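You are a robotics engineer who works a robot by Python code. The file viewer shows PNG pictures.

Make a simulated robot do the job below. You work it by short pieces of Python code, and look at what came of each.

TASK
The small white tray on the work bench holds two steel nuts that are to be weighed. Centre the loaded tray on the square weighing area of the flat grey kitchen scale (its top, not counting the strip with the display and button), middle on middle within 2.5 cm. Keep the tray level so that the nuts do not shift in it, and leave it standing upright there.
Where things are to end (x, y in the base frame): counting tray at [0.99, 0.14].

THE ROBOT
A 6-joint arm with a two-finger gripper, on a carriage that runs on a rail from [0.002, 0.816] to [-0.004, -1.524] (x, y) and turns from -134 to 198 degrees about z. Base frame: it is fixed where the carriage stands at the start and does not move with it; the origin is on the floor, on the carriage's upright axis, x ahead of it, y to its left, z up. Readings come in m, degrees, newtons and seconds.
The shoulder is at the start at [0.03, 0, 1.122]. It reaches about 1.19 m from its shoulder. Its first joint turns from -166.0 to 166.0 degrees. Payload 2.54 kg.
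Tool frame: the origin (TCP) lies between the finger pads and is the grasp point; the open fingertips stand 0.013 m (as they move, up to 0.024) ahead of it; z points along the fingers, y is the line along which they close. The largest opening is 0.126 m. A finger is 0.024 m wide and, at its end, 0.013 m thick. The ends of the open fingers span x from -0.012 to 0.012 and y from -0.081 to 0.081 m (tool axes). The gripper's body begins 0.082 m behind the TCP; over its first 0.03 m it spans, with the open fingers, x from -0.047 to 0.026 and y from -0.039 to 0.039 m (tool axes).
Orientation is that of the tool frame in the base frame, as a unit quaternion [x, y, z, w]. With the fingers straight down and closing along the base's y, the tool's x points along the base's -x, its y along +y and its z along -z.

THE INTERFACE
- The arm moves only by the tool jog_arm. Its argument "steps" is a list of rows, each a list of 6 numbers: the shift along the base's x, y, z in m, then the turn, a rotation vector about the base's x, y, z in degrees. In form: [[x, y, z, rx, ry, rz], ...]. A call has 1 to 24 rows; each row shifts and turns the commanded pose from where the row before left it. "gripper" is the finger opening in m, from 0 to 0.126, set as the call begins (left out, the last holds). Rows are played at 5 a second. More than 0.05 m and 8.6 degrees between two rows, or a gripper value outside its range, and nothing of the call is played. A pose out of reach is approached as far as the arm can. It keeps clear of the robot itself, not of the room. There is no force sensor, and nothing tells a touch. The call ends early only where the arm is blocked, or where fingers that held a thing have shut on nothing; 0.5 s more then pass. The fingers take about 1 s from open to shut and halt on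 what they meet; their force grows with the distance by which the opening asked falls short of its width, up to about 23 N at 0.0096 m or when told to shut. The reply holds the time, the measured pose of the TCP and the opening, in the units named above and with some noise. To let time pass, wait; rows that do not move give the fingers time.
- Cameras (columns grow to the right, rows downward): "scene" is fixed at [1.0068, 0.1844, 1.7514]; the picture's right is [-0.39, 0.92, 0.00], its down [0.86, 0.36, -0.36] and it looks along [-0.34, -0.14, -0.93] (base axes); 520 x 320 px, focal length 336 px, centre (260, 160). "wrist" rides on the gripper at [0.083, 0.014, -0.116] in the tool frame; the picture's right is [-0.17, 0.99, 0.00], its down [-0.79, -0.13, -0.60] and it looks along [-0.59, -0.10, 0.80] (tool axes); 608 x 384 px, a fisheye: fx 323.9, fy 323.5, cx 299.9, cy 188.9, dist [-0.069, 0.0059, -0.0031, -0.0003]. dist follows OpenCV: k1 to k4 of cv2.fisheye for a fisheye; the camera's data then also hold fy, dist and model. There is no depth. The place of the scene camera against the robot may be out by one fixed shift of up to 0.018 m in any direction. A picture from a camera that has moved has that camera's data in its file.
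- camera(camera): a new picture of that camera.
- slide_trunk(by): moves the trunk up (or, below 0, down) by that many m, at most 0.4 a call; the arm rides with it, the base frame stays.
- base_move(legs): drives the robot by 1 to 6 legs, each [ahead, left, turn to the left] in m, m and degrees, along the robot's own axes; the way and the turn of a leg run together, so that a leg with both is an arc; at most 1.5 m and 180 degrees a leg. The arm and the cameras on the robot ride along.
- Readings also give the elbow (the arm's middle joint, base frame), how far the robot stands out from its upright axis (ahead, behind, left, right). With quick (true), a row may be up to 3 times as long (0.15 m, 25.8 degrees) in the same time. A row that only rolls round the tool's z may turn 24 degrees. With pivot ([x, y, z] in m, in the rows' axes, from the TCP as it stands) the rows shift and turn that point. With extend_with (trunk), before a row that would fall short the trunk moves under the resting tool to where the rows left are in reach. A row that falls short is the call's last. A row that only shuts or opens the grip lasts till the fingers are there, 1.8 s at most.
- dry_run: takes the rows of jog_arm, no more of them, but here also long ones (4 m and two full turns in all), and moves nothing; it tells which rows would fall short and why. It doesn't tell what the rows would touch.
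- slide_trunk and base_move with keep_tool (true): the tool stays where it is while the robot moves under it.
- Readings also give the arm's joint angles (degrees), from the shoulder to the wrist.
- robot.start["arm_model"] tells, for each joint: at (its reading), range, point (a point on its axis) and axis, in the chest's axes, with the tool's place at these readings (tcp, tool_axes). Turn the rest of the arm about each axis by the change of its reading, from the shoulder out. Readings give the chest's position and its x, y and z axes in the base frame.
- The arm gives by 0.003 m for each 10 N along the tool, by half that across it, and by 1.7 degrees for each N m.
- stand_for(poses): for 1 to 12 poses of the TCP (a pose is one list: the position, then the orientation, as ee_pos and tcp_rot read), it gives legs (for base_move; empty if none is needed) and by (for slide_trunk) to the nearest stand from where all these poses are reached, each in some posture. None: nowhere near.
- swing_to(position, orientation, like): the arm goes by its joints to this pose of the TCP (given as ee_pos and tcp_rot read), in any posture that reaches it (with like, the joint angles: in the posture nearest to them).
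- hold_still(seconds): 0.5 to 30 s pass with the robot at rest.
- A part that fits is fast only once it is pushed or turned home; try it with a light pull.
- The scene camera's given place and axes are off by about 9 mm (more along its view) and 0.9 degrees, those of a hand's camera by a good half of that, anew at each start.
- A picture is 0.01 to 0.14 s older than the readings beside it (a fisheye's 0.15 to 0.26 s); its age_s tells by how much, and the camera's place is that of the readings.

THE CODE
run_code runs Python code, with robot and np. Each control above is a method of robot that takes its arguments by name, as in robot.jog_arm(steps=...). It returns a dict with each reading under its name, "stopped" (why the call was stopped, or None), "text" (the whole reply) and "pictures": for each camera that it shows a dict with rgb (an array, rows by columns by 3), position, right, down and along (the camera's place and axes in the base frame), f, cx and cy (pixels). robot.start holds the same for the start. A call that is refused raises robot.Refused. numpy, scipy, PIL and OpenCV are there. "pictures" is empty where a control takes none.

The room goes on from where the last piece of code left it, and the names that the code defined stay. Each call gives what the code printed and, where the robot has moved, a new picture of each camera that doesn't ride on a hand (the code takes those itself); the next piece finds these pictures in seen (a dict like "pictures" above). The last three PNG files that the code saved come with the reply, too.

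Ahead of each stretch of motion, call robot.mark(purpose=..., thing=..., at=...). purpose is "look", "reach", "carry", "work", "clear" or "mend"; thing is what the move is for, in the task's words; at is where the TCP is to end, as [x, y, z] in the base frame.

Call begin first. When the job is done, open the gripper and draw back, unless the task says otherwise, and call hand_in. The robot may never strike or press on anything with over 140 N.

Request:
begin()

```text
The code runs in /workdir/runs/start0.
time: 0.0
ee_pos: [0.494, -0.2962, 1.0263]
tcp_rot: [0.001, 1.0, 0.0, 0.001]
opening: 0.1249
joint angles: [32.4, 19.4, 0.0, 133.0, 0.0, 90.0, -32.4]
elbow: [0.1545, -0.079, 1.5427]
trunk travel left (down, up): [-0.342, 0.148]
robot x, y, heading: [-0.0002, -0.0007, 0.0]
stands out: [0.547, 0.238, 1.046, 1.754]
chest position: [-0.0007, 0.0002, 1.1212]
chest axes: [[1.0, 0.0, 0.0], [0.0, 1.0, 0.0], [0.0, 0.0, 1.0]]
at 0 s; pictures: scene
```

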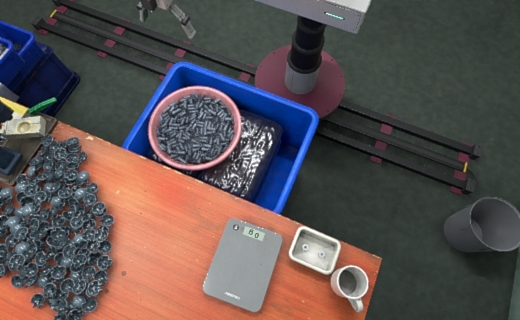

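```python
import numpy as np, cv2
from PIL import Image
s=robot.start
print({k:v for k,v in s.items() if k not in('pictures',)})
p=s['pictures']['scene']
print({k:v for k,v in p.items() if k!='rgb'})
im=Image.fromarray(p['rgb'])
im.resize((1560,960),Image.LANCZOS).save('a.png')
im.crop((190,200,400,320)).resize((1680,960),Image.BICUBIC).save('b.png')
w=robot.camera(camera='wrist')
pw=w['pictures']['wrist']
print({k:v for k,v in pw.items() if k!='rgb'})
Image.fromarray(pw['rgb']).resize((1216,768),Image.LANCZOS).save('c.png')
```

```text
{'stopped': None, 'text': 'time: 0.0\nee_pos: [0.494, -0.2962, 1.0263]\ntcp_rot: [0.001, 1.0, 0.0, 0.001]\nopening: 0.1249\njoint angles: [32.4, 19.4, 0.0, 133.0, 0.0, 90.0, -32.4]\nelbow: [0.1545, -0.079, 1.5427]\ntrunk travel left (down, up): [-0.342, 0.148]\nrobot x, y, heading: [-0.0002, -0.0007, 0.0]\nstands out: [0.547, 0.238, 1.046, 1.754]\nchest position: [-0.0007, 0.0002, 1.1212]\nchest axes: [[1.0, 0.0, 0.0], [0.0, 1.0, 0.0], [0.0, 0.0, 1.0]]', 'time': 0.0, 'ee_pos': [0.494, -0.2962, 1.0263], 'tcp_rot': [0.001, 1.0, 0.0, 0.001], 'opening': 0.1249, 'joint angles': [32.4, 19.4, 0.0, 133.0, 0.0, 90.0, -32.4], 'elbow': [0.1545, -0.079, 1.5427], 'trunk travel left (down, up)': [-0.342, 0.148], 'robot x, y, heading': [-0.0002, -0.0007, 0.0], 'stands out': [0.547, 0.238, 1.046, 1.754], 'chest position': [-0.0007, 0.0002, 1.1212], 'chest axes': [[1.0, 0.0, 0.0], [0.0, 1.0, 0.0], [0.0, 0.0, 1.0]], 'arm_model': {'at': [32.44, 19.43, 0.0, 133.05, 0.0, 90.0, -32.44], 'range': [[-164.0, 164.0], [-52.0, 84.0], [0.0, 0.0], [28.0, 167.0], [-164.0, 164.0], [-115.0, 115.0], [-172.0, 172.0]], 'point': [[0.03, 0.0, -0.178], [0.03, 0.0, 0.0], [0.0677, -0.0239, 0.1265], [0.1555, -0.0798, 0.4217], [0.4102, -0.2416, 0.14], [0.4946, -0.2952, 0.14], [0.4945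, -0.2953, 0.075]], 'axis': [[0.0, 0.0, -1.0], [0.0, 0.0, 0.0], [0.0, 0.0, 0.0], [0.0, 0.0, 0.0], [0.844, -0.5364, 0.0], [0.5364, 0.844, 0.0], [0.0, 0.0, -1.0]], 'slides': [False, False, False, False, False, False, False], 'tcp': [0.4945, -0.2953, -0.0958], 'tool_axes': [[-1.0, 0.0001, 0.0], [0.0, 1.0, 0.0], [0.0, 0.0, -1.0]]}}
{'position': array([1.0068, 0.1844, 1.7514]), 'right': array([-0.3859,  0.9225,  0.    ]), 'down': array([ 0.8594,  0.3595, -0.3635]), 'along': array([-0.3354, -0.1403, -0.9316]), 'f': 336.0, 'cx': 260.0, 'cy': 160.0, 'age_s': 0.046}
{'position': array([ 0.4127, -0.2804,  1.1414]), 'right': array([ 0.1666,  0.9861, -0.    ]), 'down': array([ 0.7901, -0.1335,  0.5983]), 'along': array([ 0.5899, -0.0998, -0.8013]), 'f': 323.9, 'cx': 299.9, 'cy': 188.9, 'fy': 323.5, 'dist': array([-0.069 ,  0.0059, -0.0031, -0.0003]), 'model': 'fisheye', 'age_s': 0.239}
at 0 s; pictures: a.png, b.png, c.png
```

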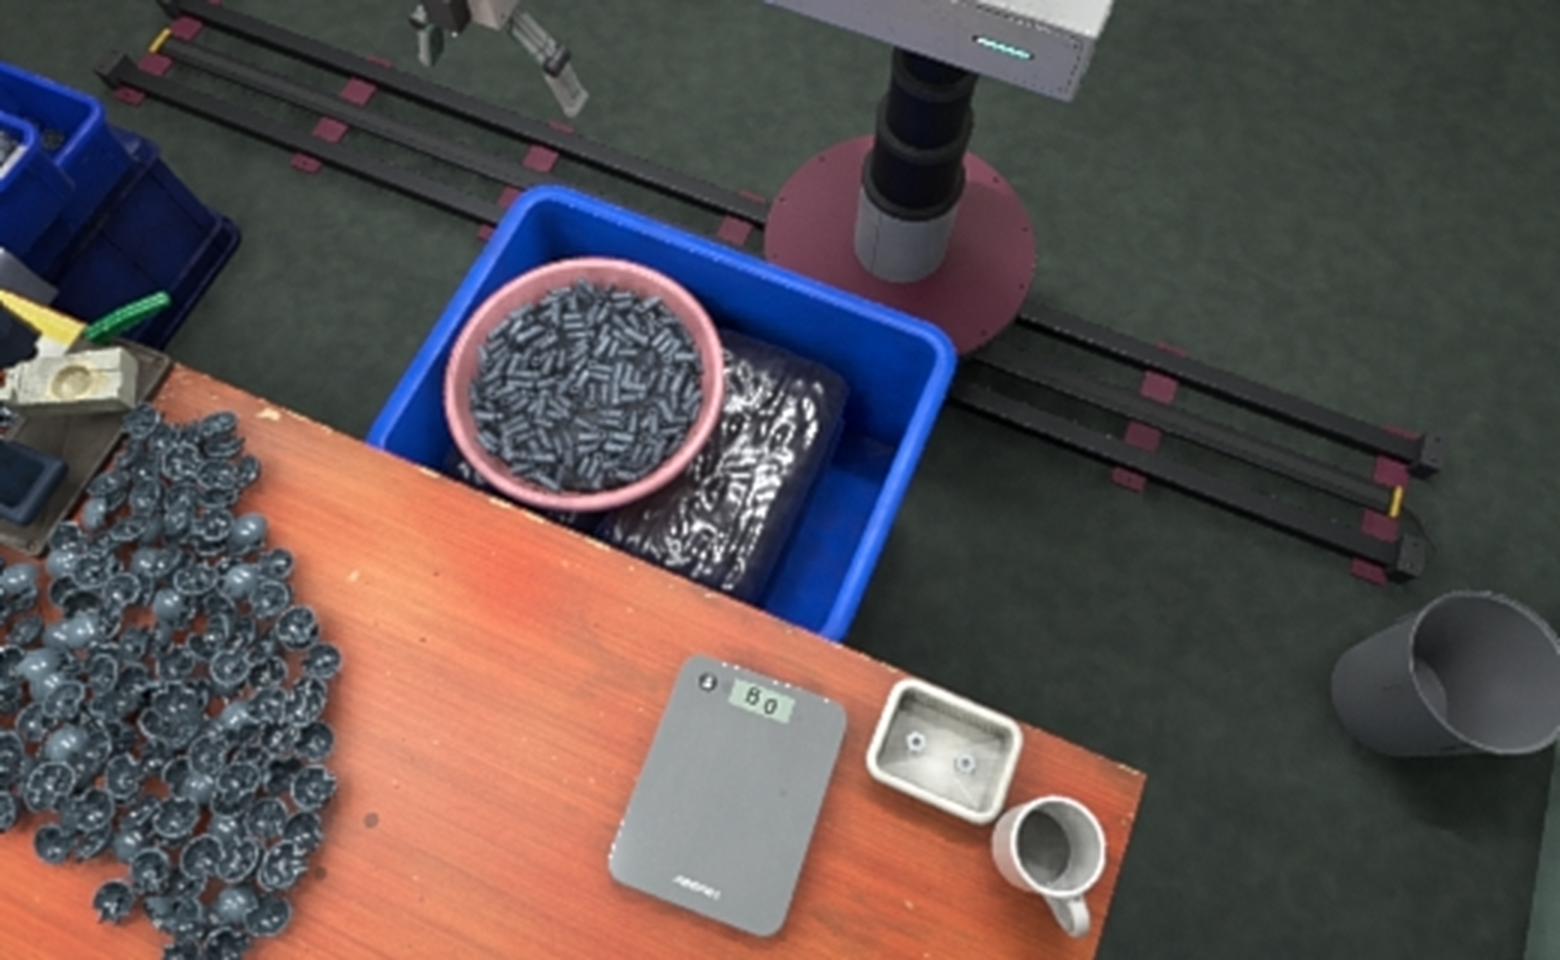

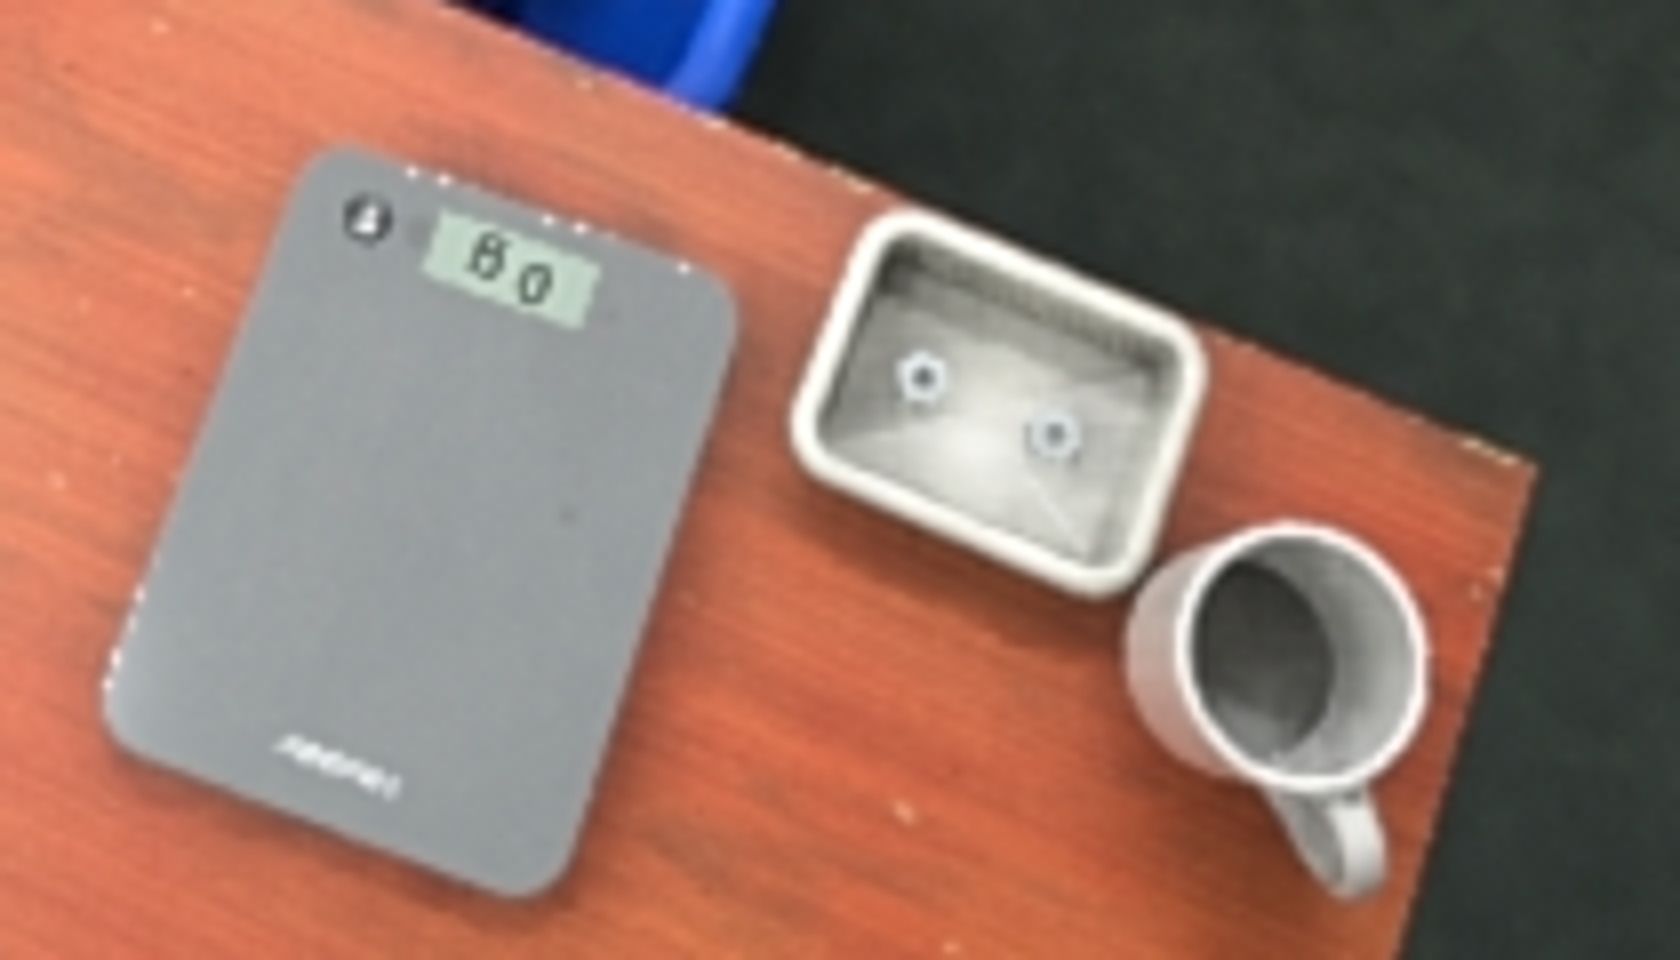

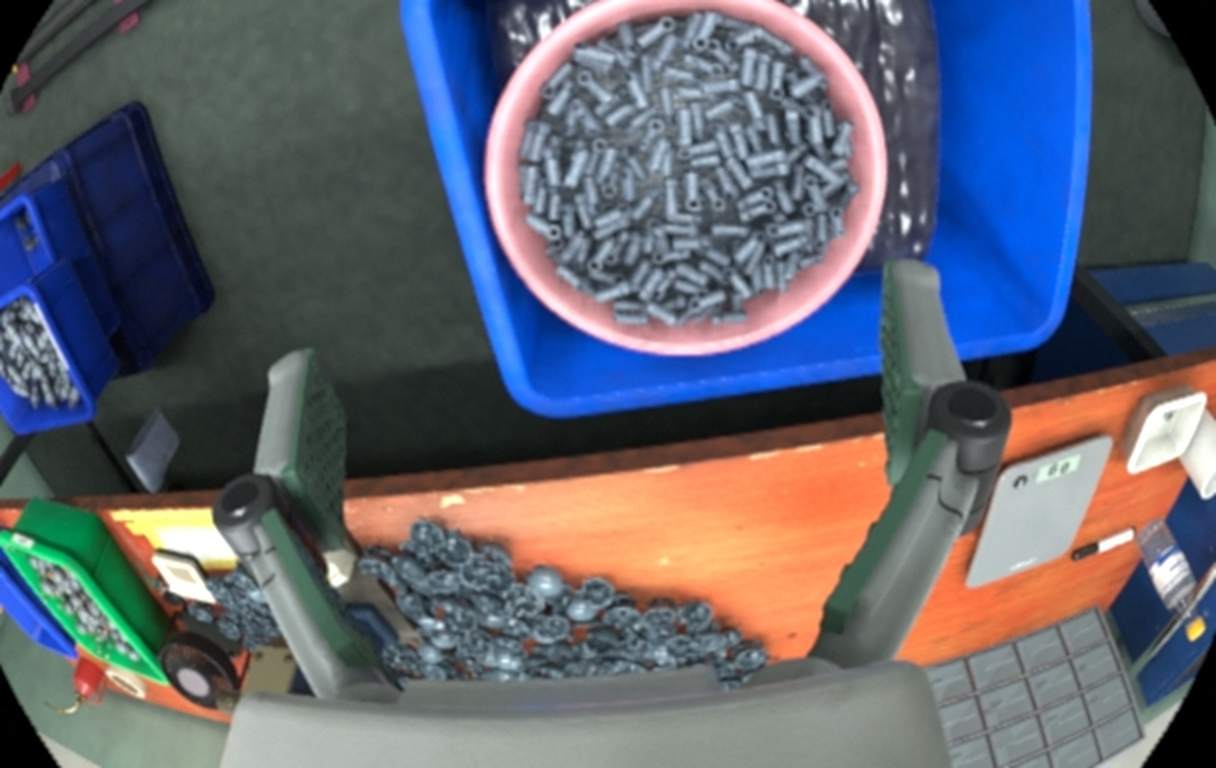

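```python
def ray(p,u,v):
    if p.get('model')=='fisheye':
        K=np.array([[p['f'],0,p['cx']],[0,p['fy'],p['cy']],[0,0,1]])
        xy=cv2.fisheye.undistortPoints(np.array([[[u,v]]],float),K,np.array(p['dist'],float))[0,0]
    else:
        xy=[(u-p['cx'])/p['f'],(v-p['cy'])/p['f']]
    d=xy[0]*np.array(p['right'])+xy[1]*np.array(p['down'])+np.array(p['along'])
    return np.array(p['position']),d/np.linalg.norm(d)
def onz(p,u,v,z):
    o,d=ray(p,u,v); return o+d*(z-o[2])/d[2]
def proj(p,P):
    P=np.atleast_2d(P)-np.array(p['position'])
    c=np.stack([P@p['right'],P@p['down'],P@p['along']],1)
    if p.get('model')=='fisheye':
        r=np.hypot(c[:,0],c[:,1]); th=np.arctan2(r,c[:,2]); k=p['dist']
        td=th*(1+k[0]*th**2+k[1]*th**4+k[2]*th**6+k[3]*th**8)
        return np.stack([p['f']*td*c[:,0]/r+p['cx'],p['fy']*td*c[:,1]/r+p['cy']],1)
    return np.stack([p['f']*c[:,0]/c[:,2]+p['cx'],p['f']*c[:,1]/c[:,2]+p['cy']],1)
def tri(*obs):
    A=np.zeros((3,3));b=np.zeros(3);R=[]
    for p,u,v in obs:
        o,d=ray(p,u,v);M=np.eye(3)-np.outer(d,d);A+=M;b+=M@o;R.append((o,M))
    X=np.linalg.solve(A,b)
    return X,[np.linalg.norm(M@(X-o)) for o,M in R]
ps0=p; pw0=pw
Image.fromarray(pw['rgb']).crop((470,180,608,310)).resize((1104,1040),Image.BICUBIC).save('c.png')
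for n,a,b in [('button',(235.9,227.1),(510,241)),('disp',(253.9,233.5),(529,234)),('logo',(232.2,295.6),(512,282))]:
    print(n,tri((ps0,*a),(pw0,*b)))
# average scene frames
fr=[robot.camera(camera='scene')['pictures']['scene']['rgb'].astype(float) for i in range(8)]
av=np.mean(fr,0).astype(np.uint8)
Image.fromarray(av).crop((275,215,385,320)).resize((1100,1050),Image.BICUBIC).save('b.png')
```

```text
button (array([0.872803  , 0.05957794, 0.78776152]), [np.float64(0.005567738215368325), np.float64(0.005567738215368415)])
disp (array([0.86932023, 0.11342282, 0.78547194]), [np.float64(0.005161082906498296), np.float64(0.005161082906498392)])
logo (array([1.04065321, 0.12728066, 0.78810906]), [np.float64(0.008338819510828287), np.float64(0.008338819510828124)])
at 0 s; pictures: c.png, b.png
```

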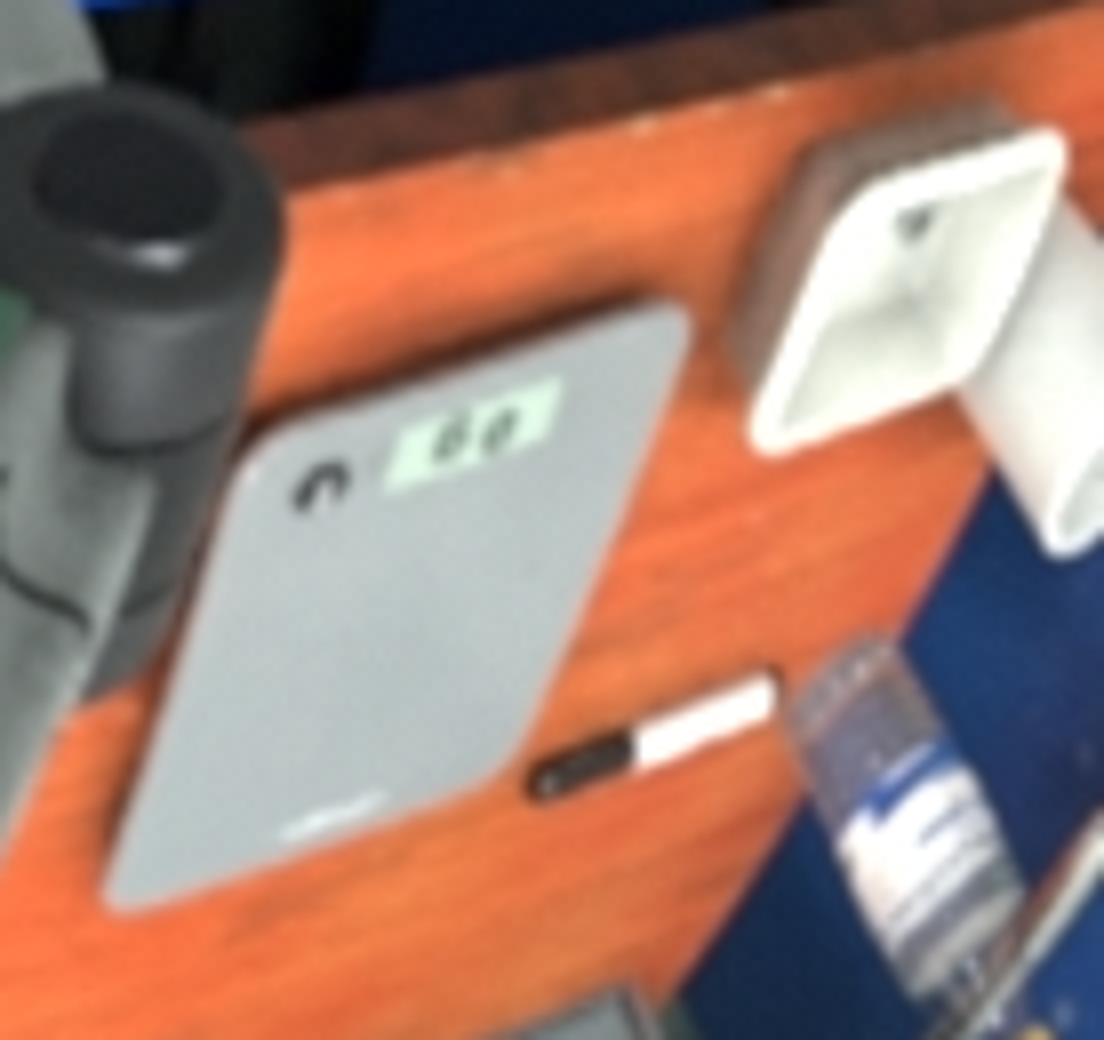

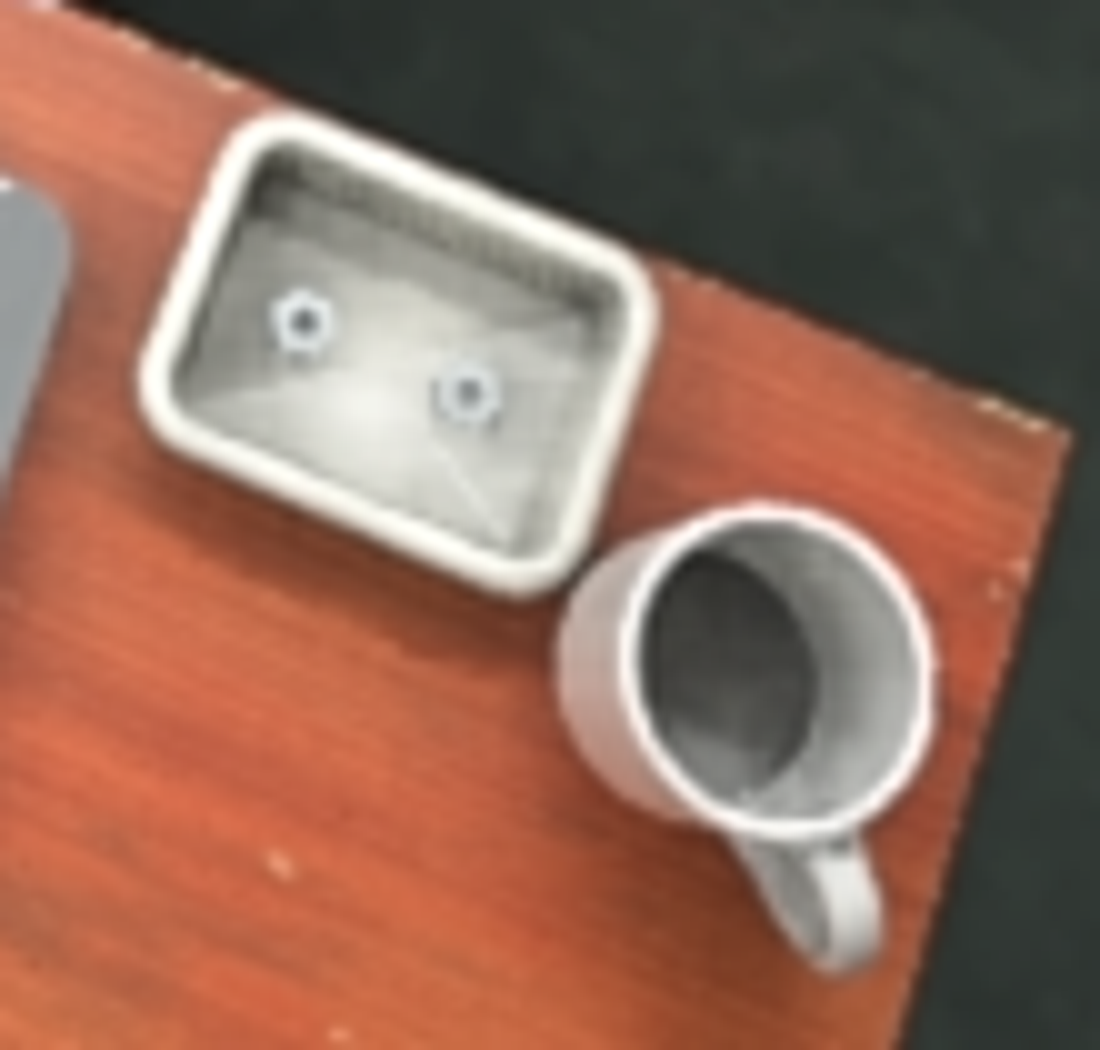

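```python
S=lambda x,y:(275+x/10,215+y/10)
W=lambda x,y:(470+x/8,180+y/8)
for n,a,b in [('A',(250,122),(860,195)),('B',(647,272),(1060,132)),('C',(550,592),(965,385)),('D',(145,415),(758,452))]:
    print(n,tri((ps0,*S(*a)),(pw0,*W(*b))))
for z in (0.80,0.82):
  print(z)
  for n,a in [('near1',(330,120)),('near2',(620,243)),('far1',(180,450)),('far2',(490,592)),('l1',(215,165)),('l2',(142,360)),('r1',(655,330)),('r2',(590,540))]:
    print(n,onz(ps0,*S(*a),z).round(4))
for n,a in [('mug rim l',(620,670)),('r',(937,670)),('t',(778,503)),('b',(778,840))]:
    print(n,onz(ps0,*S(*a),0.87).round(4))
print('mug base l',onz(ps0,*S(557,670),0.77))
print('corner',onz(ps0,*S(1072,435),0.77))
for a in [(310,135),(755,280),(545,920),(85,735)]:
    print(onz(ps0,190+a[0]/8,200+a[1]/8,0.787))
```

```text
A (array([0.80245076, 0.22896981, 0.80113198]), [np.float64(0.008041145083406778), np.float64(0.008041145083406908)])
B (array([0.80092441, 0.34267879, 0.80068332]), [np.float64(0.004953371948367532), np.float64(0.00495337194836721)])
C (array([0.89307634, 0.34296246, 0.80710467]), [np.float64(0.004021953029379215), np.float64(0.00402195302937934)])
D (array([0.89065596, 0.22895357, 0.80593732]), [np.float64(0.006209669606551317), np.float64(0.006209669606551335)])
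0.8
near1 [0.7991 0.2443 0.8   ]
near2 [0.8001 0.3302 0.8   ]
far1 [0.8993 0.2368 0.8   ]
far2 [0.9015 0.3265 0.8   ]
l1 [0.8234 0.2187 0.8   ]
l2 [0.881  0.2188 0.8   ]
r1 [0.8189 0.3464 0.8   ]
r2 [0.8784 0.3471 0.8   ]
0.82
near1 [0.8035 0.243  0.82  ]
near2 [0.8045 0.3272 0.82  ]
far1 [0.9015 0.2357 0.82  ]
far2 [0.9037 0.3235 0.82  ]
l1 [0.8273 0.218  0.82  ]
l2 [0.8837 0.2181 0.82  ]
r1 [0.8229 0.343  0.82  ]
r2 [0.8811 0.3437 0.82  ]
mug rim l [0.9142 0.3515 0.87  ]
r [0.884  0.4236 0.87  ]
t [0.8612 0.3759 0.87  ]
b [0.9364 0.3988 0.87  ]
mug base l [0.91032346 0.35449767 0.77      ]
corner [0.79522597 0.46855857 0.77      ]
[0.85721846 0.0239352  0.787     ]
[0.84342422 0.19094016 0.787     ]
[1.06224767 0.20229062 0.787     ]
[1.06972584 0.03877267 0.787     ]
at 0 s; pictures: none, as the robot has not moved
```

```python
from scipy.spatial.transform import Rotation as Rot, Slerp
R0=Rot.from_quat([0,1,0,0])
def ori(yaw,lean): return Rot.from_euler('z',yaw,degrees=True)*Rot.from_euler('y',-lean,degrees=True)*R0
def rows_of(P,R):
    return [list(map(float,np.r_[P[i+1]-P[i],(R[i+1]*R[i].inv()).as_rotvec(degrees=True)])) for i in range(len(P)-1)]
P0=np.array(s['ee_pos']);Rs=Rot.from_quat(s['tcp_rot'])
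for lean in (0,15,20,25):
    print(lean,ori(90,lean).as_matrix().round(2).T.tolist())
    P=[P0,np.array([0.85,0.24,0.92]),np.array([0.85,0.282,0.795]),np.array([0.85,0.282,0.86]),np.array([0.99,0.14,0.86]),np.array([0.99,0.14,0.815])]
    R=[Rs]+[ori(90,lean)]*3+[ori(0,lean)]*2
    print(robot.dry_run(steps=rows_of(P,R))['text'])
```

```text
0 [[-0.0, -1.0, -0.0], [-1.0, 0.0, 0.0], [0.0, 0.0, -1.0]]
would fall short: row 4, 5 (row 4: joint 2 at its end (1 is at the shoulder); short by 0.032 m and 13.0 degrees; no clear posture reaches the last pose from here; it does with the tool turned by [21.0, -21.0, 0.0] degrees about the base axes; with extend_with the robot looks for a place from which the rows are in reach)
15 [[-0.0, -0.97, -0.26], [-1.0, 0.0, 0.0], [0.0, 0.26, -0.97]]
every row is in reach
20 [[-0.0, -0.94, -0.34], [-1.0, 0.0, -0.0], [0.0, 0.34, -0.94]]
every row is in reach
25 [[-0.0, -0.91, -0.42], [-1.0, 0.0, 0.0], [0.0, 0.42, -0.91]]
every row is in reach
at 0 s; pictures: scene
```

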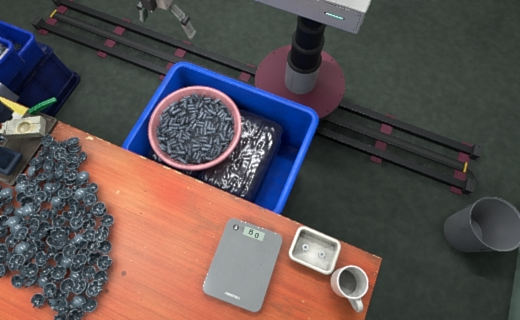

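```python
LEAN=20
def ease(n):
    t=np.linspace(0,1,n+1); return t*t*(3-2*t)
def line(Pa,Ra,Pb,Rb,n):
    u=ease(n); sl=Slerp([0,1],Rot.concatenate([Ra,Rb]))
    return [Pa+(Pb-Pa)*k for k in u],[sl(min(k,1)) for k in u]
def chk(rows):
    r=np.array(rows); print('rows',len(r),'max',np.linalg.norm(r[:,:3],axis=1).max().round(4),np.linalg.norm(r[:,3:],axis=1).max().round(2))
Pb=np.array([0.85,0.23,0.93]);Rb=ori(90,LEAN)
P,R=line(P0,Rs,Pb,Rb,21)
rows=rows_of(P,R);chk(rows)
d=robot.dry_run(steps=rows)['text'];print(d)
if 'every row' in d:
    robot.mark(purpose='reach',thing='small white tray',at=[0.85,0.282,0.797])
    r=robot.jog_arm(steps=rows,gripper=0.126);print(r['text'])
    Pc,Rc=Pb,Rb
    w1=robot.camera(camera='wrist');pw1=w1['pictures']['wrist']
    Image.fromarray(pw1['rgb']).resize((1824,1152),Image.BICUBIC).save('c.png')
```

```text
rows 21 max 0.0459 6.55
every row is in reach
time: 4.8
ee_pos: [0.8506, 0.2305, 0.93]
tcp_rot: [0.697, -0.696, -0.121, -0.121]
opening: 0.1249
joint angles: [-10.5, 57.7, 0.0, 120.4, 19.4, 86.5, -80.3]
elbow: [0.4031, 0.07, 1.36]
joints allow a turn about the tool's z of: [250.0, -90.0]
trunk travel left (down, up): [-0.342, 0.148]
robot x, y, heading: [-0.0002, -0.0007, 0.0]
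stands out: [0.931, 0.238, 1.046, 1.754]
chest position: [-0.0007, 0.0001, 1.1212]
chest axes: [[1.0, 0.0, 0.0], [0.0, 1.0, 0.0001], [0.0, -0.0001, 1.0]]
at 5 s; pictures: scene, c.png
```

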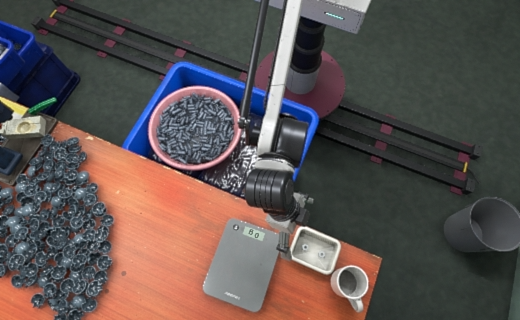

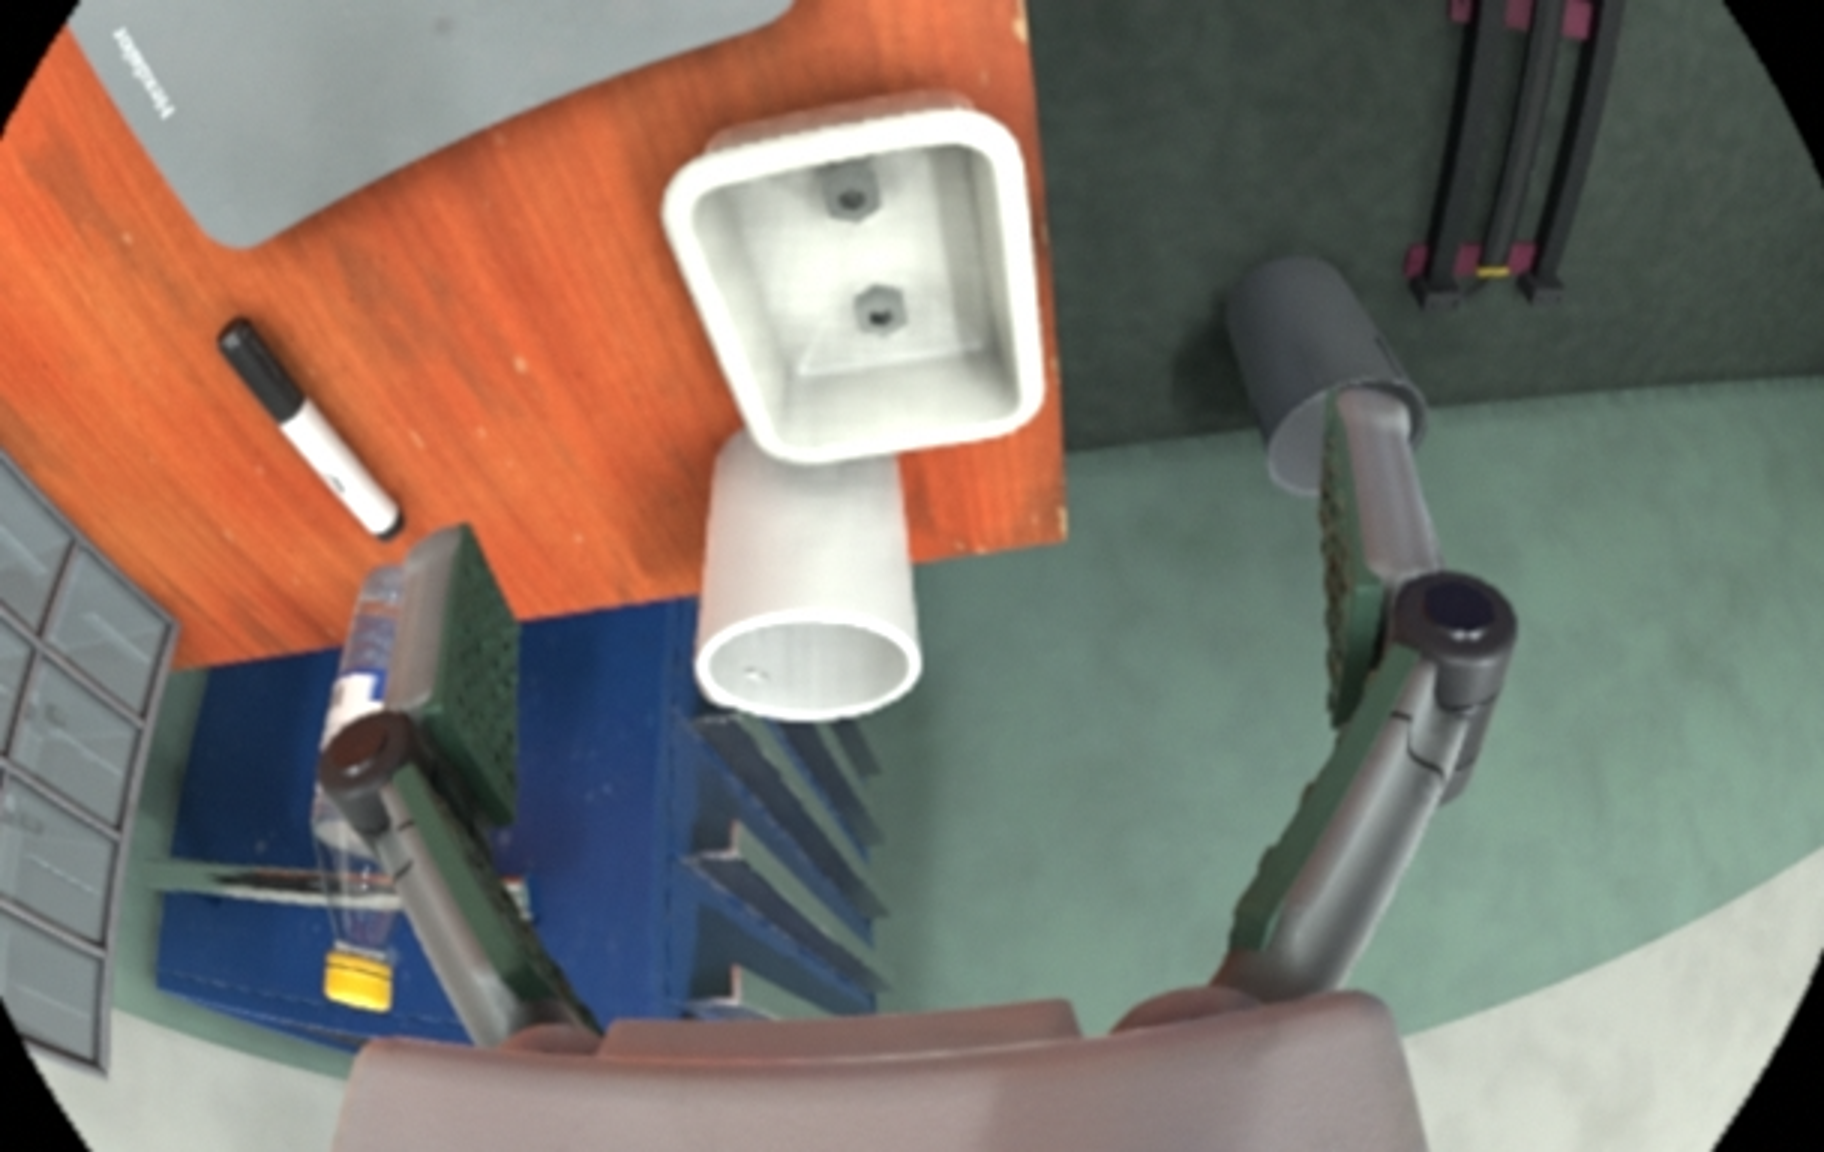

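```python
T=lambda x,y:(x/3,y/3)
print(pw1['position'])
print('nut1',tri((ps0,*S(303,321)),(pw1,*T(851,197))))
print('nut2',tri((ps0,*S(468,392)),(pw1,*T(880,314))))
print('corner',tri((ps0,*S(1072,435)),(pw1,*T(1067,541))))
print('logo',tri((ps0,232.2,295.6),(pw1,*T(142,75))), tri((pw0,*W(335,817)),(pw1,*T(142,75))))
print('spot',tri((ps0,190+568/8,200+515/8),(pw1,*T(443,26))))
print('chip',tri((ps0,*S(279,863)),(pw1,*T(520,364))))
for n,a,b,c in [('A',(250,122),(860,195),(1003,122)),('B',(647,272),(1060,132),(1036,415)),('C',(550,592),(965,385),(772,456)),('D',(145,415),(758,452),(670,180))]:
    print(n,tri((ps0,*S(*a)),(pw1,*T(*c))),tri((pw0,*W(*b)),(pw1,*T(*c))))
def ortho(p,z,x0,x1,y0,y1,res=0.00025,rgb=None):
    xs=np.arange(x0,x1,res);ys=np.arange(y0,y1,res)
    X,Y=np.meshgrid(xs,ys,indexing='ij')
    uv=proj(p,np.stack([X.ravel(),Y.ravel(),np.full(X.size,z)],1)).reshape(*X.shape,2).astype(np.float32)-0.5
    im=cv2.remap(p['rgb'] if rgb is None else rgb,uv[...,0],uv[...,1],cv2.INTER_CUBIC)
    for x in np.arange(np.ceil(x0*50)/50,x1,0.02):
        i=int(round((x-x0)/res));cv2.line(im,(0,i),(im.shape[1],i),(0,160,255),1);cv2.putText(im,'%.2f'%x,(2,i-2),0,0.5,(0,255,0),1)
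    for y in np.arange(np.ceil(y0*50)/50,y1,0.02):
        j=int(round((y-y0)/res));cv2.line(im,(j,0),(j,im.shape[0]),(0,160,255),1);cv2.putText(im,'%.2f'%y,(j+2,12),0,0.5,(0,255,0),1)
    return im
Image.fromarray(np.hstack([ortho(q,0.803,0.78,0.95,0.19,0.38) for q in (ps0,pw1)])).save('c.png')
```

```text
[0.8361 0.115  1.0113]
nut1 (array([0.85669765, 0.25486863, 0.80355391]), [np.float64(0.0021953114939689904), np.float64(0.0021953114939691027)])
nut2 (array([0.85651067, 0.30375164, 0.79583276]), [np.float64(0.0028001740870604304), np.float64(0.002800174087060441)])
corner (array([0.79973046, 0.46704335, 0.77359322]), [np.float64(0.0036541606199018586), np.float64(0.0036541606199019857)])
logo (array([1.04279725, 0.13196452, 0.79799906]), [np.float64(0.01104012524875667), np.float64(0.011040125248756714)]) (array([1.05741575, 0.14613127, 0.77715829]), [np.float64(0.001850097095572437), np.float64(0.0018500970955725865)])
spot (array([0.94112413, 0.16666453, 0.8107181 ]), [np.float64(0.006331469006678428), np.float64(0.006331469006678539)])
chip (array([0.98337707, 0.30176175, 0.78311371]), [np.float64(0.00361411511753619), np.float64(0.0036141151175360505)])
A (array([0.8177868 , 0.22171227, 0.83172575]), [np.float64(0.002802448801595689), np.float64(0.0028024488015957103)]) (array([0.81407158, 0.25135939, 0.78720228]), [np.float64(0.004460255666907812), np.float64(0.004460255666907792)])
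B (array([0.8128384 , 0.33636984, 0.81522862]), [np.float64(0.004746686143717636), np.float64(0.0047466861437175925)]) (array([0.81383833, 0.37010021, 0.78637   ]), [np.float64(0.0022582480849876662), np.float64(0.002258248084987582)])
C (array([0.89851811, 0.33824563, 0.81426467]), [np.float64(0.0017310614693193923), np.float64(0.0017310614693195974)]) (array([0.90488782, 0.36110489, 0.796706  ]), [np.float64(0.0030645984241289303), np.float64(0.003064598424129046)])
D (array([0.89634498, 0.22439985, 0.82410823]), [np.float64(0.0010698469388367717), np.float64(0.0010698469388367381)]) (array([0.9021752 , 0.24492935, 0.7963055 ]), [np.float64(0.0039341572779353845), np.float64(0.003934157277935343)])
at 5 s; pictures: c.png
```

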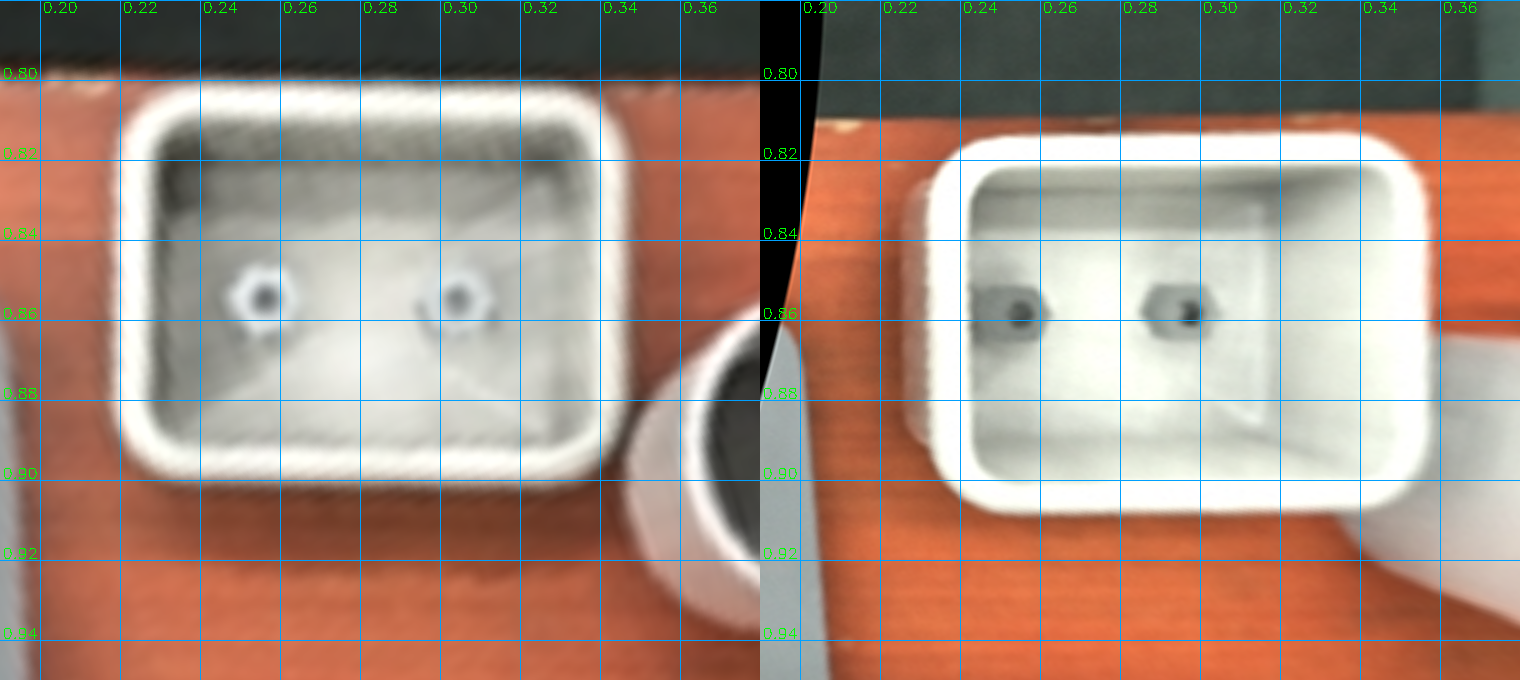

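```python
Pb=np.array([0.861,0.286,0.838])
P,R=line(Pc,Rc,Pb,Rc,7)
rows=rows_of(P,R);chk(rows)
robot.mark(purpose='reach',thing='small white tray',at=[0.861,0.302,0.786])
r=robot.jog_arm(steps=rows);print(r['text'])
Pc=Pb
w2=robot.camera(camera='wrist');pw2=w2['pictures']['wrist']
Image.fromarray(pw2['rgb']).resize((1824,1152),Image.BICUBIC).save('c.png')
```

```text
rows 7 max 0.023 0.0
time: 6.6
ee_pos: [0.8625, 0.2856, 0.8385]
tcp_rot: [0.697, -0.696, -0.121, -0.122]
opening: 0.1245
joint angles: [-14.0, 67.8, 0.0, 124.0, 19.1, 85.3, -76.9]
elbow: [0.4316, 0.0985, 1.2902]
joints allow a turn about the tool's z of: [250.0, -90.0]
trunk travel left (down, up): [-0.342, 0.148]
robot x, y, heading: [-0.0002, -0.0007, 0.0]
stands out: [0.942, 0.238, 1.046, 1.754]
chest position: [-0.0007, 0.0002, 1.1212]
chest axes: [[1.0, 0.0, 0.0], [0.0, 1.0, 0.0], [0.0, 0.0, 1.0]]
at 7 s; pictures: scene, c.png
```

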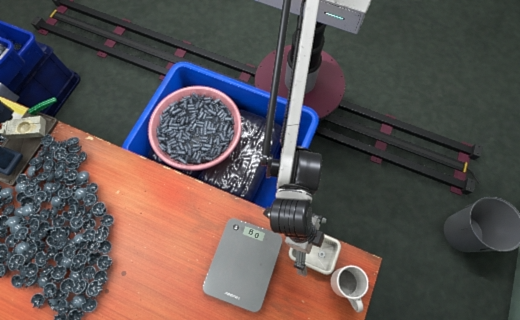

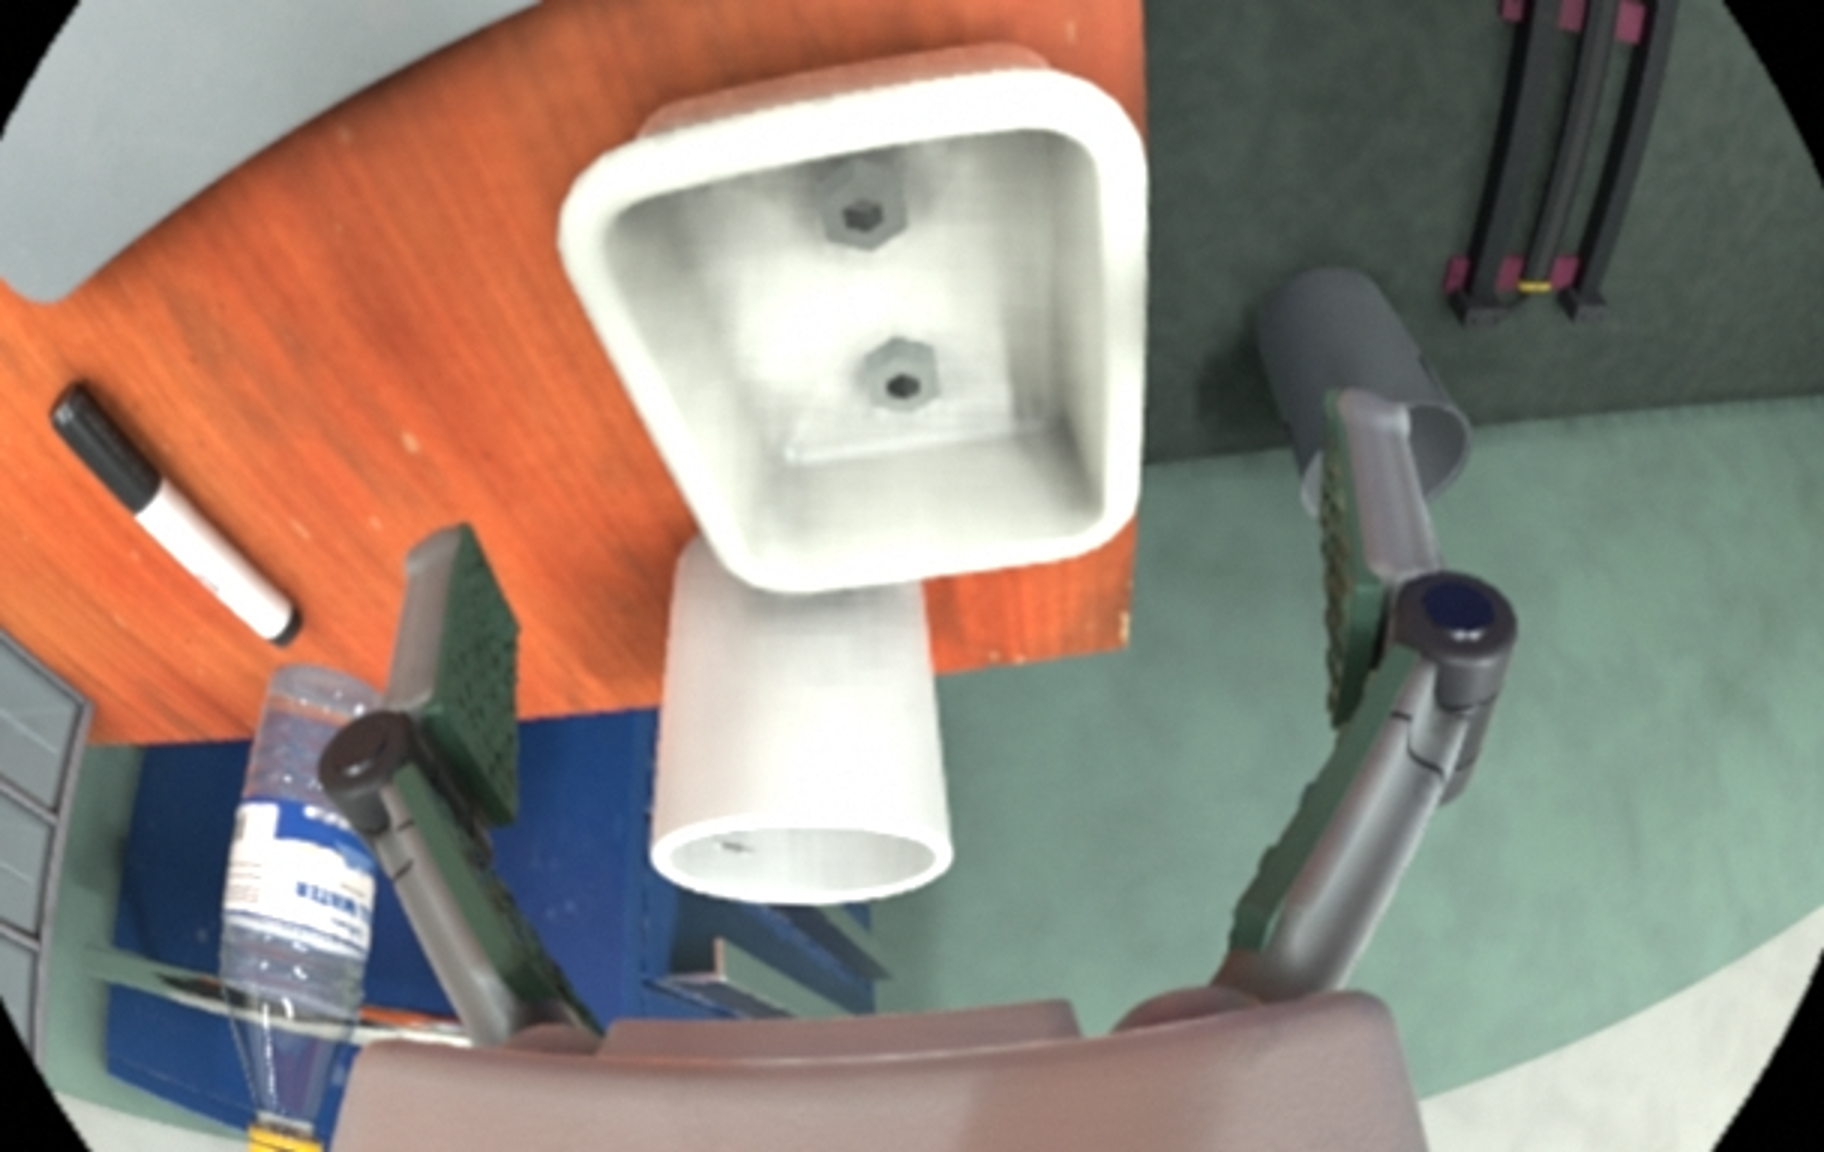

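```python
from scipy.optimize import least_squares
B=lambda x,y:(190+x/8,200+y/8)
H=lambda x,y:(x/2,y/2)
cams={'s':(ps0,None),'0':(pw0,w),'1':(pw1,w1),'2':(pw2,w2)}
pts={
'nut1':{'s':S(303,321),'1':T(851,198),'2':T(862,215)},
'nut2':{'s':S(468,392),'1':T(880,315),'2':T(903,385)},
'corner':{'s':S(1072,435),'1':T(1067,541),'2':T(1129,647)},
'chip':{'s':S(279,863),'1':T(520,364),'2':T(410,441),'0':W(752,517)},
'logo':{'s':B(338,765),'1':T(142,75),'0':W(335,817)},
'spot':{'s':B(568,515),'1':T(443,26)},
'button':{'s':B(367,217),'0':W(322,487)},
'disp':{'s':B(511,268),'0':W(474,435)},
'pen':{'0':W(634,750),'1':T(292,411),'2':T(148,499)},
'chip2':{'1':T(984,76),'2':T(1071,30)},
'chip3':{'1':T(482,433),'2':T(375,522),'s':S(338,1035)},
'chip4':{'s':T(353,576),'0':H(665,561)},
'chip5':{'s':T(268,412),'0':H(452,501)},
'yellow':{'s':T(1396,500),'1':T(1493,271),'2':T(1534,287)},
}
def adj(key,x,pp=None):
    p,rd=cams[key] if pp is None else pp
    q=dict(p)
    if rd is None: t=x[6:9];Rr=Rot.from_rotvec(x[9:12])
    else:
        Rt=Rot.from_quat(rd['tcp_rot']);t=Rt.apply(x[0:3]);Rr=Rot.from_rotvec(Rt.apply(x[3:6]))
    q['position']=np.array(p['position'])+t
    for k in('right','down','along'):q[k]=Rr.apply(np.array(p[k]))
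    return q
names=list(pts)
x0=np.r_[np.zeros(12),np.concatenate([tri(*[(cams[k][0],*uv) for k,uv in pts[n].items()])[0] for n in names])]
def res(x,verb=False):
    C={k:adj(k,x) for k in cams};o=[x[0:3]/0.003,x[3:6]/np.radians(0.35),x[6:9]/0.011,x[9:12]/np.radians(0.6)]
    X={n:x[12+3*i:15+3*i] for i,n in enumerate(names)}
    for n in names:
        e=[proj(C[k],X[n])[0]-uv for k,uv in pts[n].items()]
        o+=[v/0.5 for v in e]
        if verb:print(n,X[n].round(4),np.round(e,1).tolist())
    zz=np.array([X[n][2] for n in('corner','chip','chip2','chip3','chip4','chip5')]);o.append((zz-zz.mean())/0.001)
    zz=np.array([X[n][2] for n in('logo','spot','button','disp')]);o.append((zz-zz.mean())/0.001)
    Rt=Rot.from_quat(w2['tcp_rot'])
    for sg,uv in((-1,T(468,523)),(1,T(1328,390))):
        e=proj(C['2'],np.array(w2['ee_pos'])+Rt.apply([0.011,sg*0.0625,0.013]))[0]-uv
        o.append(e/3)
        if verb:print('finger',e)
    return np.concatenate(o)
sol=least_squares(res,x0,loss='soft_l1');xx=sol.x
res(xx,True);print(xx[:3],np.degrees(xx[3:6]),xx[6:9],np.degrees(xx[9:12]))
C={k:adj(k,xx) for k in cams}
for z,f in((0.785,'a.png'),(0.795,'b.png')):
    Image.fromarray(np.hstack([ortho(C[k],z,0.79,0.93,0.22,0.38) for k in 's12'])).save(f)
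```

```text
Traceback (most recent call last):
  File "code8", line 47, in <module>
    sol=least_squares(res,x0,loss='soft_l1');xx=sol.x
  File "code8", line 33, in res
    C={k:adj(k,x) for k in cams};o=[x[0:3]/0.003,x[3:6]/np.radians(0.35),x[6:9]/0.011,x[9:12]/np.radians(0.6)]
         ~~~^^^^^
  File "code8", line 26, in adj
    Rt=Rot.from_quat(rd['tcp_rot']);t=Rt.apply(x[0:3]);Rr=Rot.from_rotvec(Rt.apply(x[3:6]))
                     ~~^^^^^^^^^^^
KeyError: 'tcp_rot'
at 7 s; pictures: none, as the robot has not moved
```

```python
w=dict(ee_pos=s['ee_pos'],tcp_rot=s['tcp_rot']);w1=dict(ee_pos=[0.8506,0.2305,0.93],tcp_rot=[0.697,-0.696,-0.121,-0.121]);w2=dict(ee_pos=r['ee_pos'],tcp_rot=r['tcp_rot'])
cams={'s':(ps0,None),'0':(pw0,w),'1':(pw1,w1),'2':(pw2,w2)}
sol=least_squares(res,x0,loss='soft_l1',x_scale=0.01);xx=sol.x
res(xx,True);print(xx[:3],np.degrees(xx[3:6]),xx[6:9],np.degrees(xx[9:12]))
C={k:adj(k,xx) for k in cams}
for z,f in((0.785,'a.png'),(0.795,'b.png')):
    Image.fromarray(np.hstack([ortho(C[k],z,0.79,0.93,0.22,0.38) for k in 's12'])).save(f)
```

```text
nut1 [0.8629 0.2872 0.7511] [[0.1, -0.1], [0.1, -0.1], [-0.1, 0.0]]
nut2 [0.8627 0.3382 0.7506] [[0.0, 0.0], [0.1, -0.1], [-0.0, 0.1]]
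corner [0.8004 0.5067 0.7382] [[0.0, -0.4], [-0.1, -0.2], [-0.0, 0.3]]
chip [1.0026 0.3342 0.7389] [[-0.0, 0.3], [-0.2, -1.3], [0.0, 0.3], [0.3, -0.8]]
logo [1.0671 0.1484 0.761 ] [[-0.0, 0.5], [0.3, -0.2], [0.0, 0.8]]
spot [0.9593 0.1872 0.7605] [[-0.2, -0.1], [0.0, 0.1]]
button [0.8924 0.0786 0.7605] [[0.0, -0.1], [0.0, 0.1]]
disp [0.8887 0.1338 0.7605] [[-0.2, -0.0], [0.2, 0.0]]
pen [1.1083 0.316  0.7503] [[-0.4, -0.3], [-0.1, -0.6], [0.1, 0.7]]
chip2 [0.8158 0.2567 0.7387] [[0.4, -0.1], [-0.2, 0.0]]
chip3 [1.0367 0.3647 0.7388] [[-0.3, -1.7], [0.3, 0.3], [0.0, 0.2]]
chip4 [ 0.9371 -0.305   0.7381] [[0.1, -0.2], [0.0, 0.2]]
chip5 [ 0.8155 -0.4878  0.7384] [[0.2, 0.0], [-0.1, 0.1]]
yellow [-0.0575  1.0491 -0.0466] [[-0.1, -0.2], [0.2, 1.0], [-0.4, -0.4]]
finger [ 6.8984942  -0.80416275]
finger [-13.02512905   2.38295353]
[-0.00391587  0.0002871   0.00647987] [-0.17820934  0.66783149  0.40066583] [0.01774321 0.00889252 0.00280616] [ 1.1408449  -0.04380323  0.68891405]
at 7 s; pictures: a.png, b.png
```

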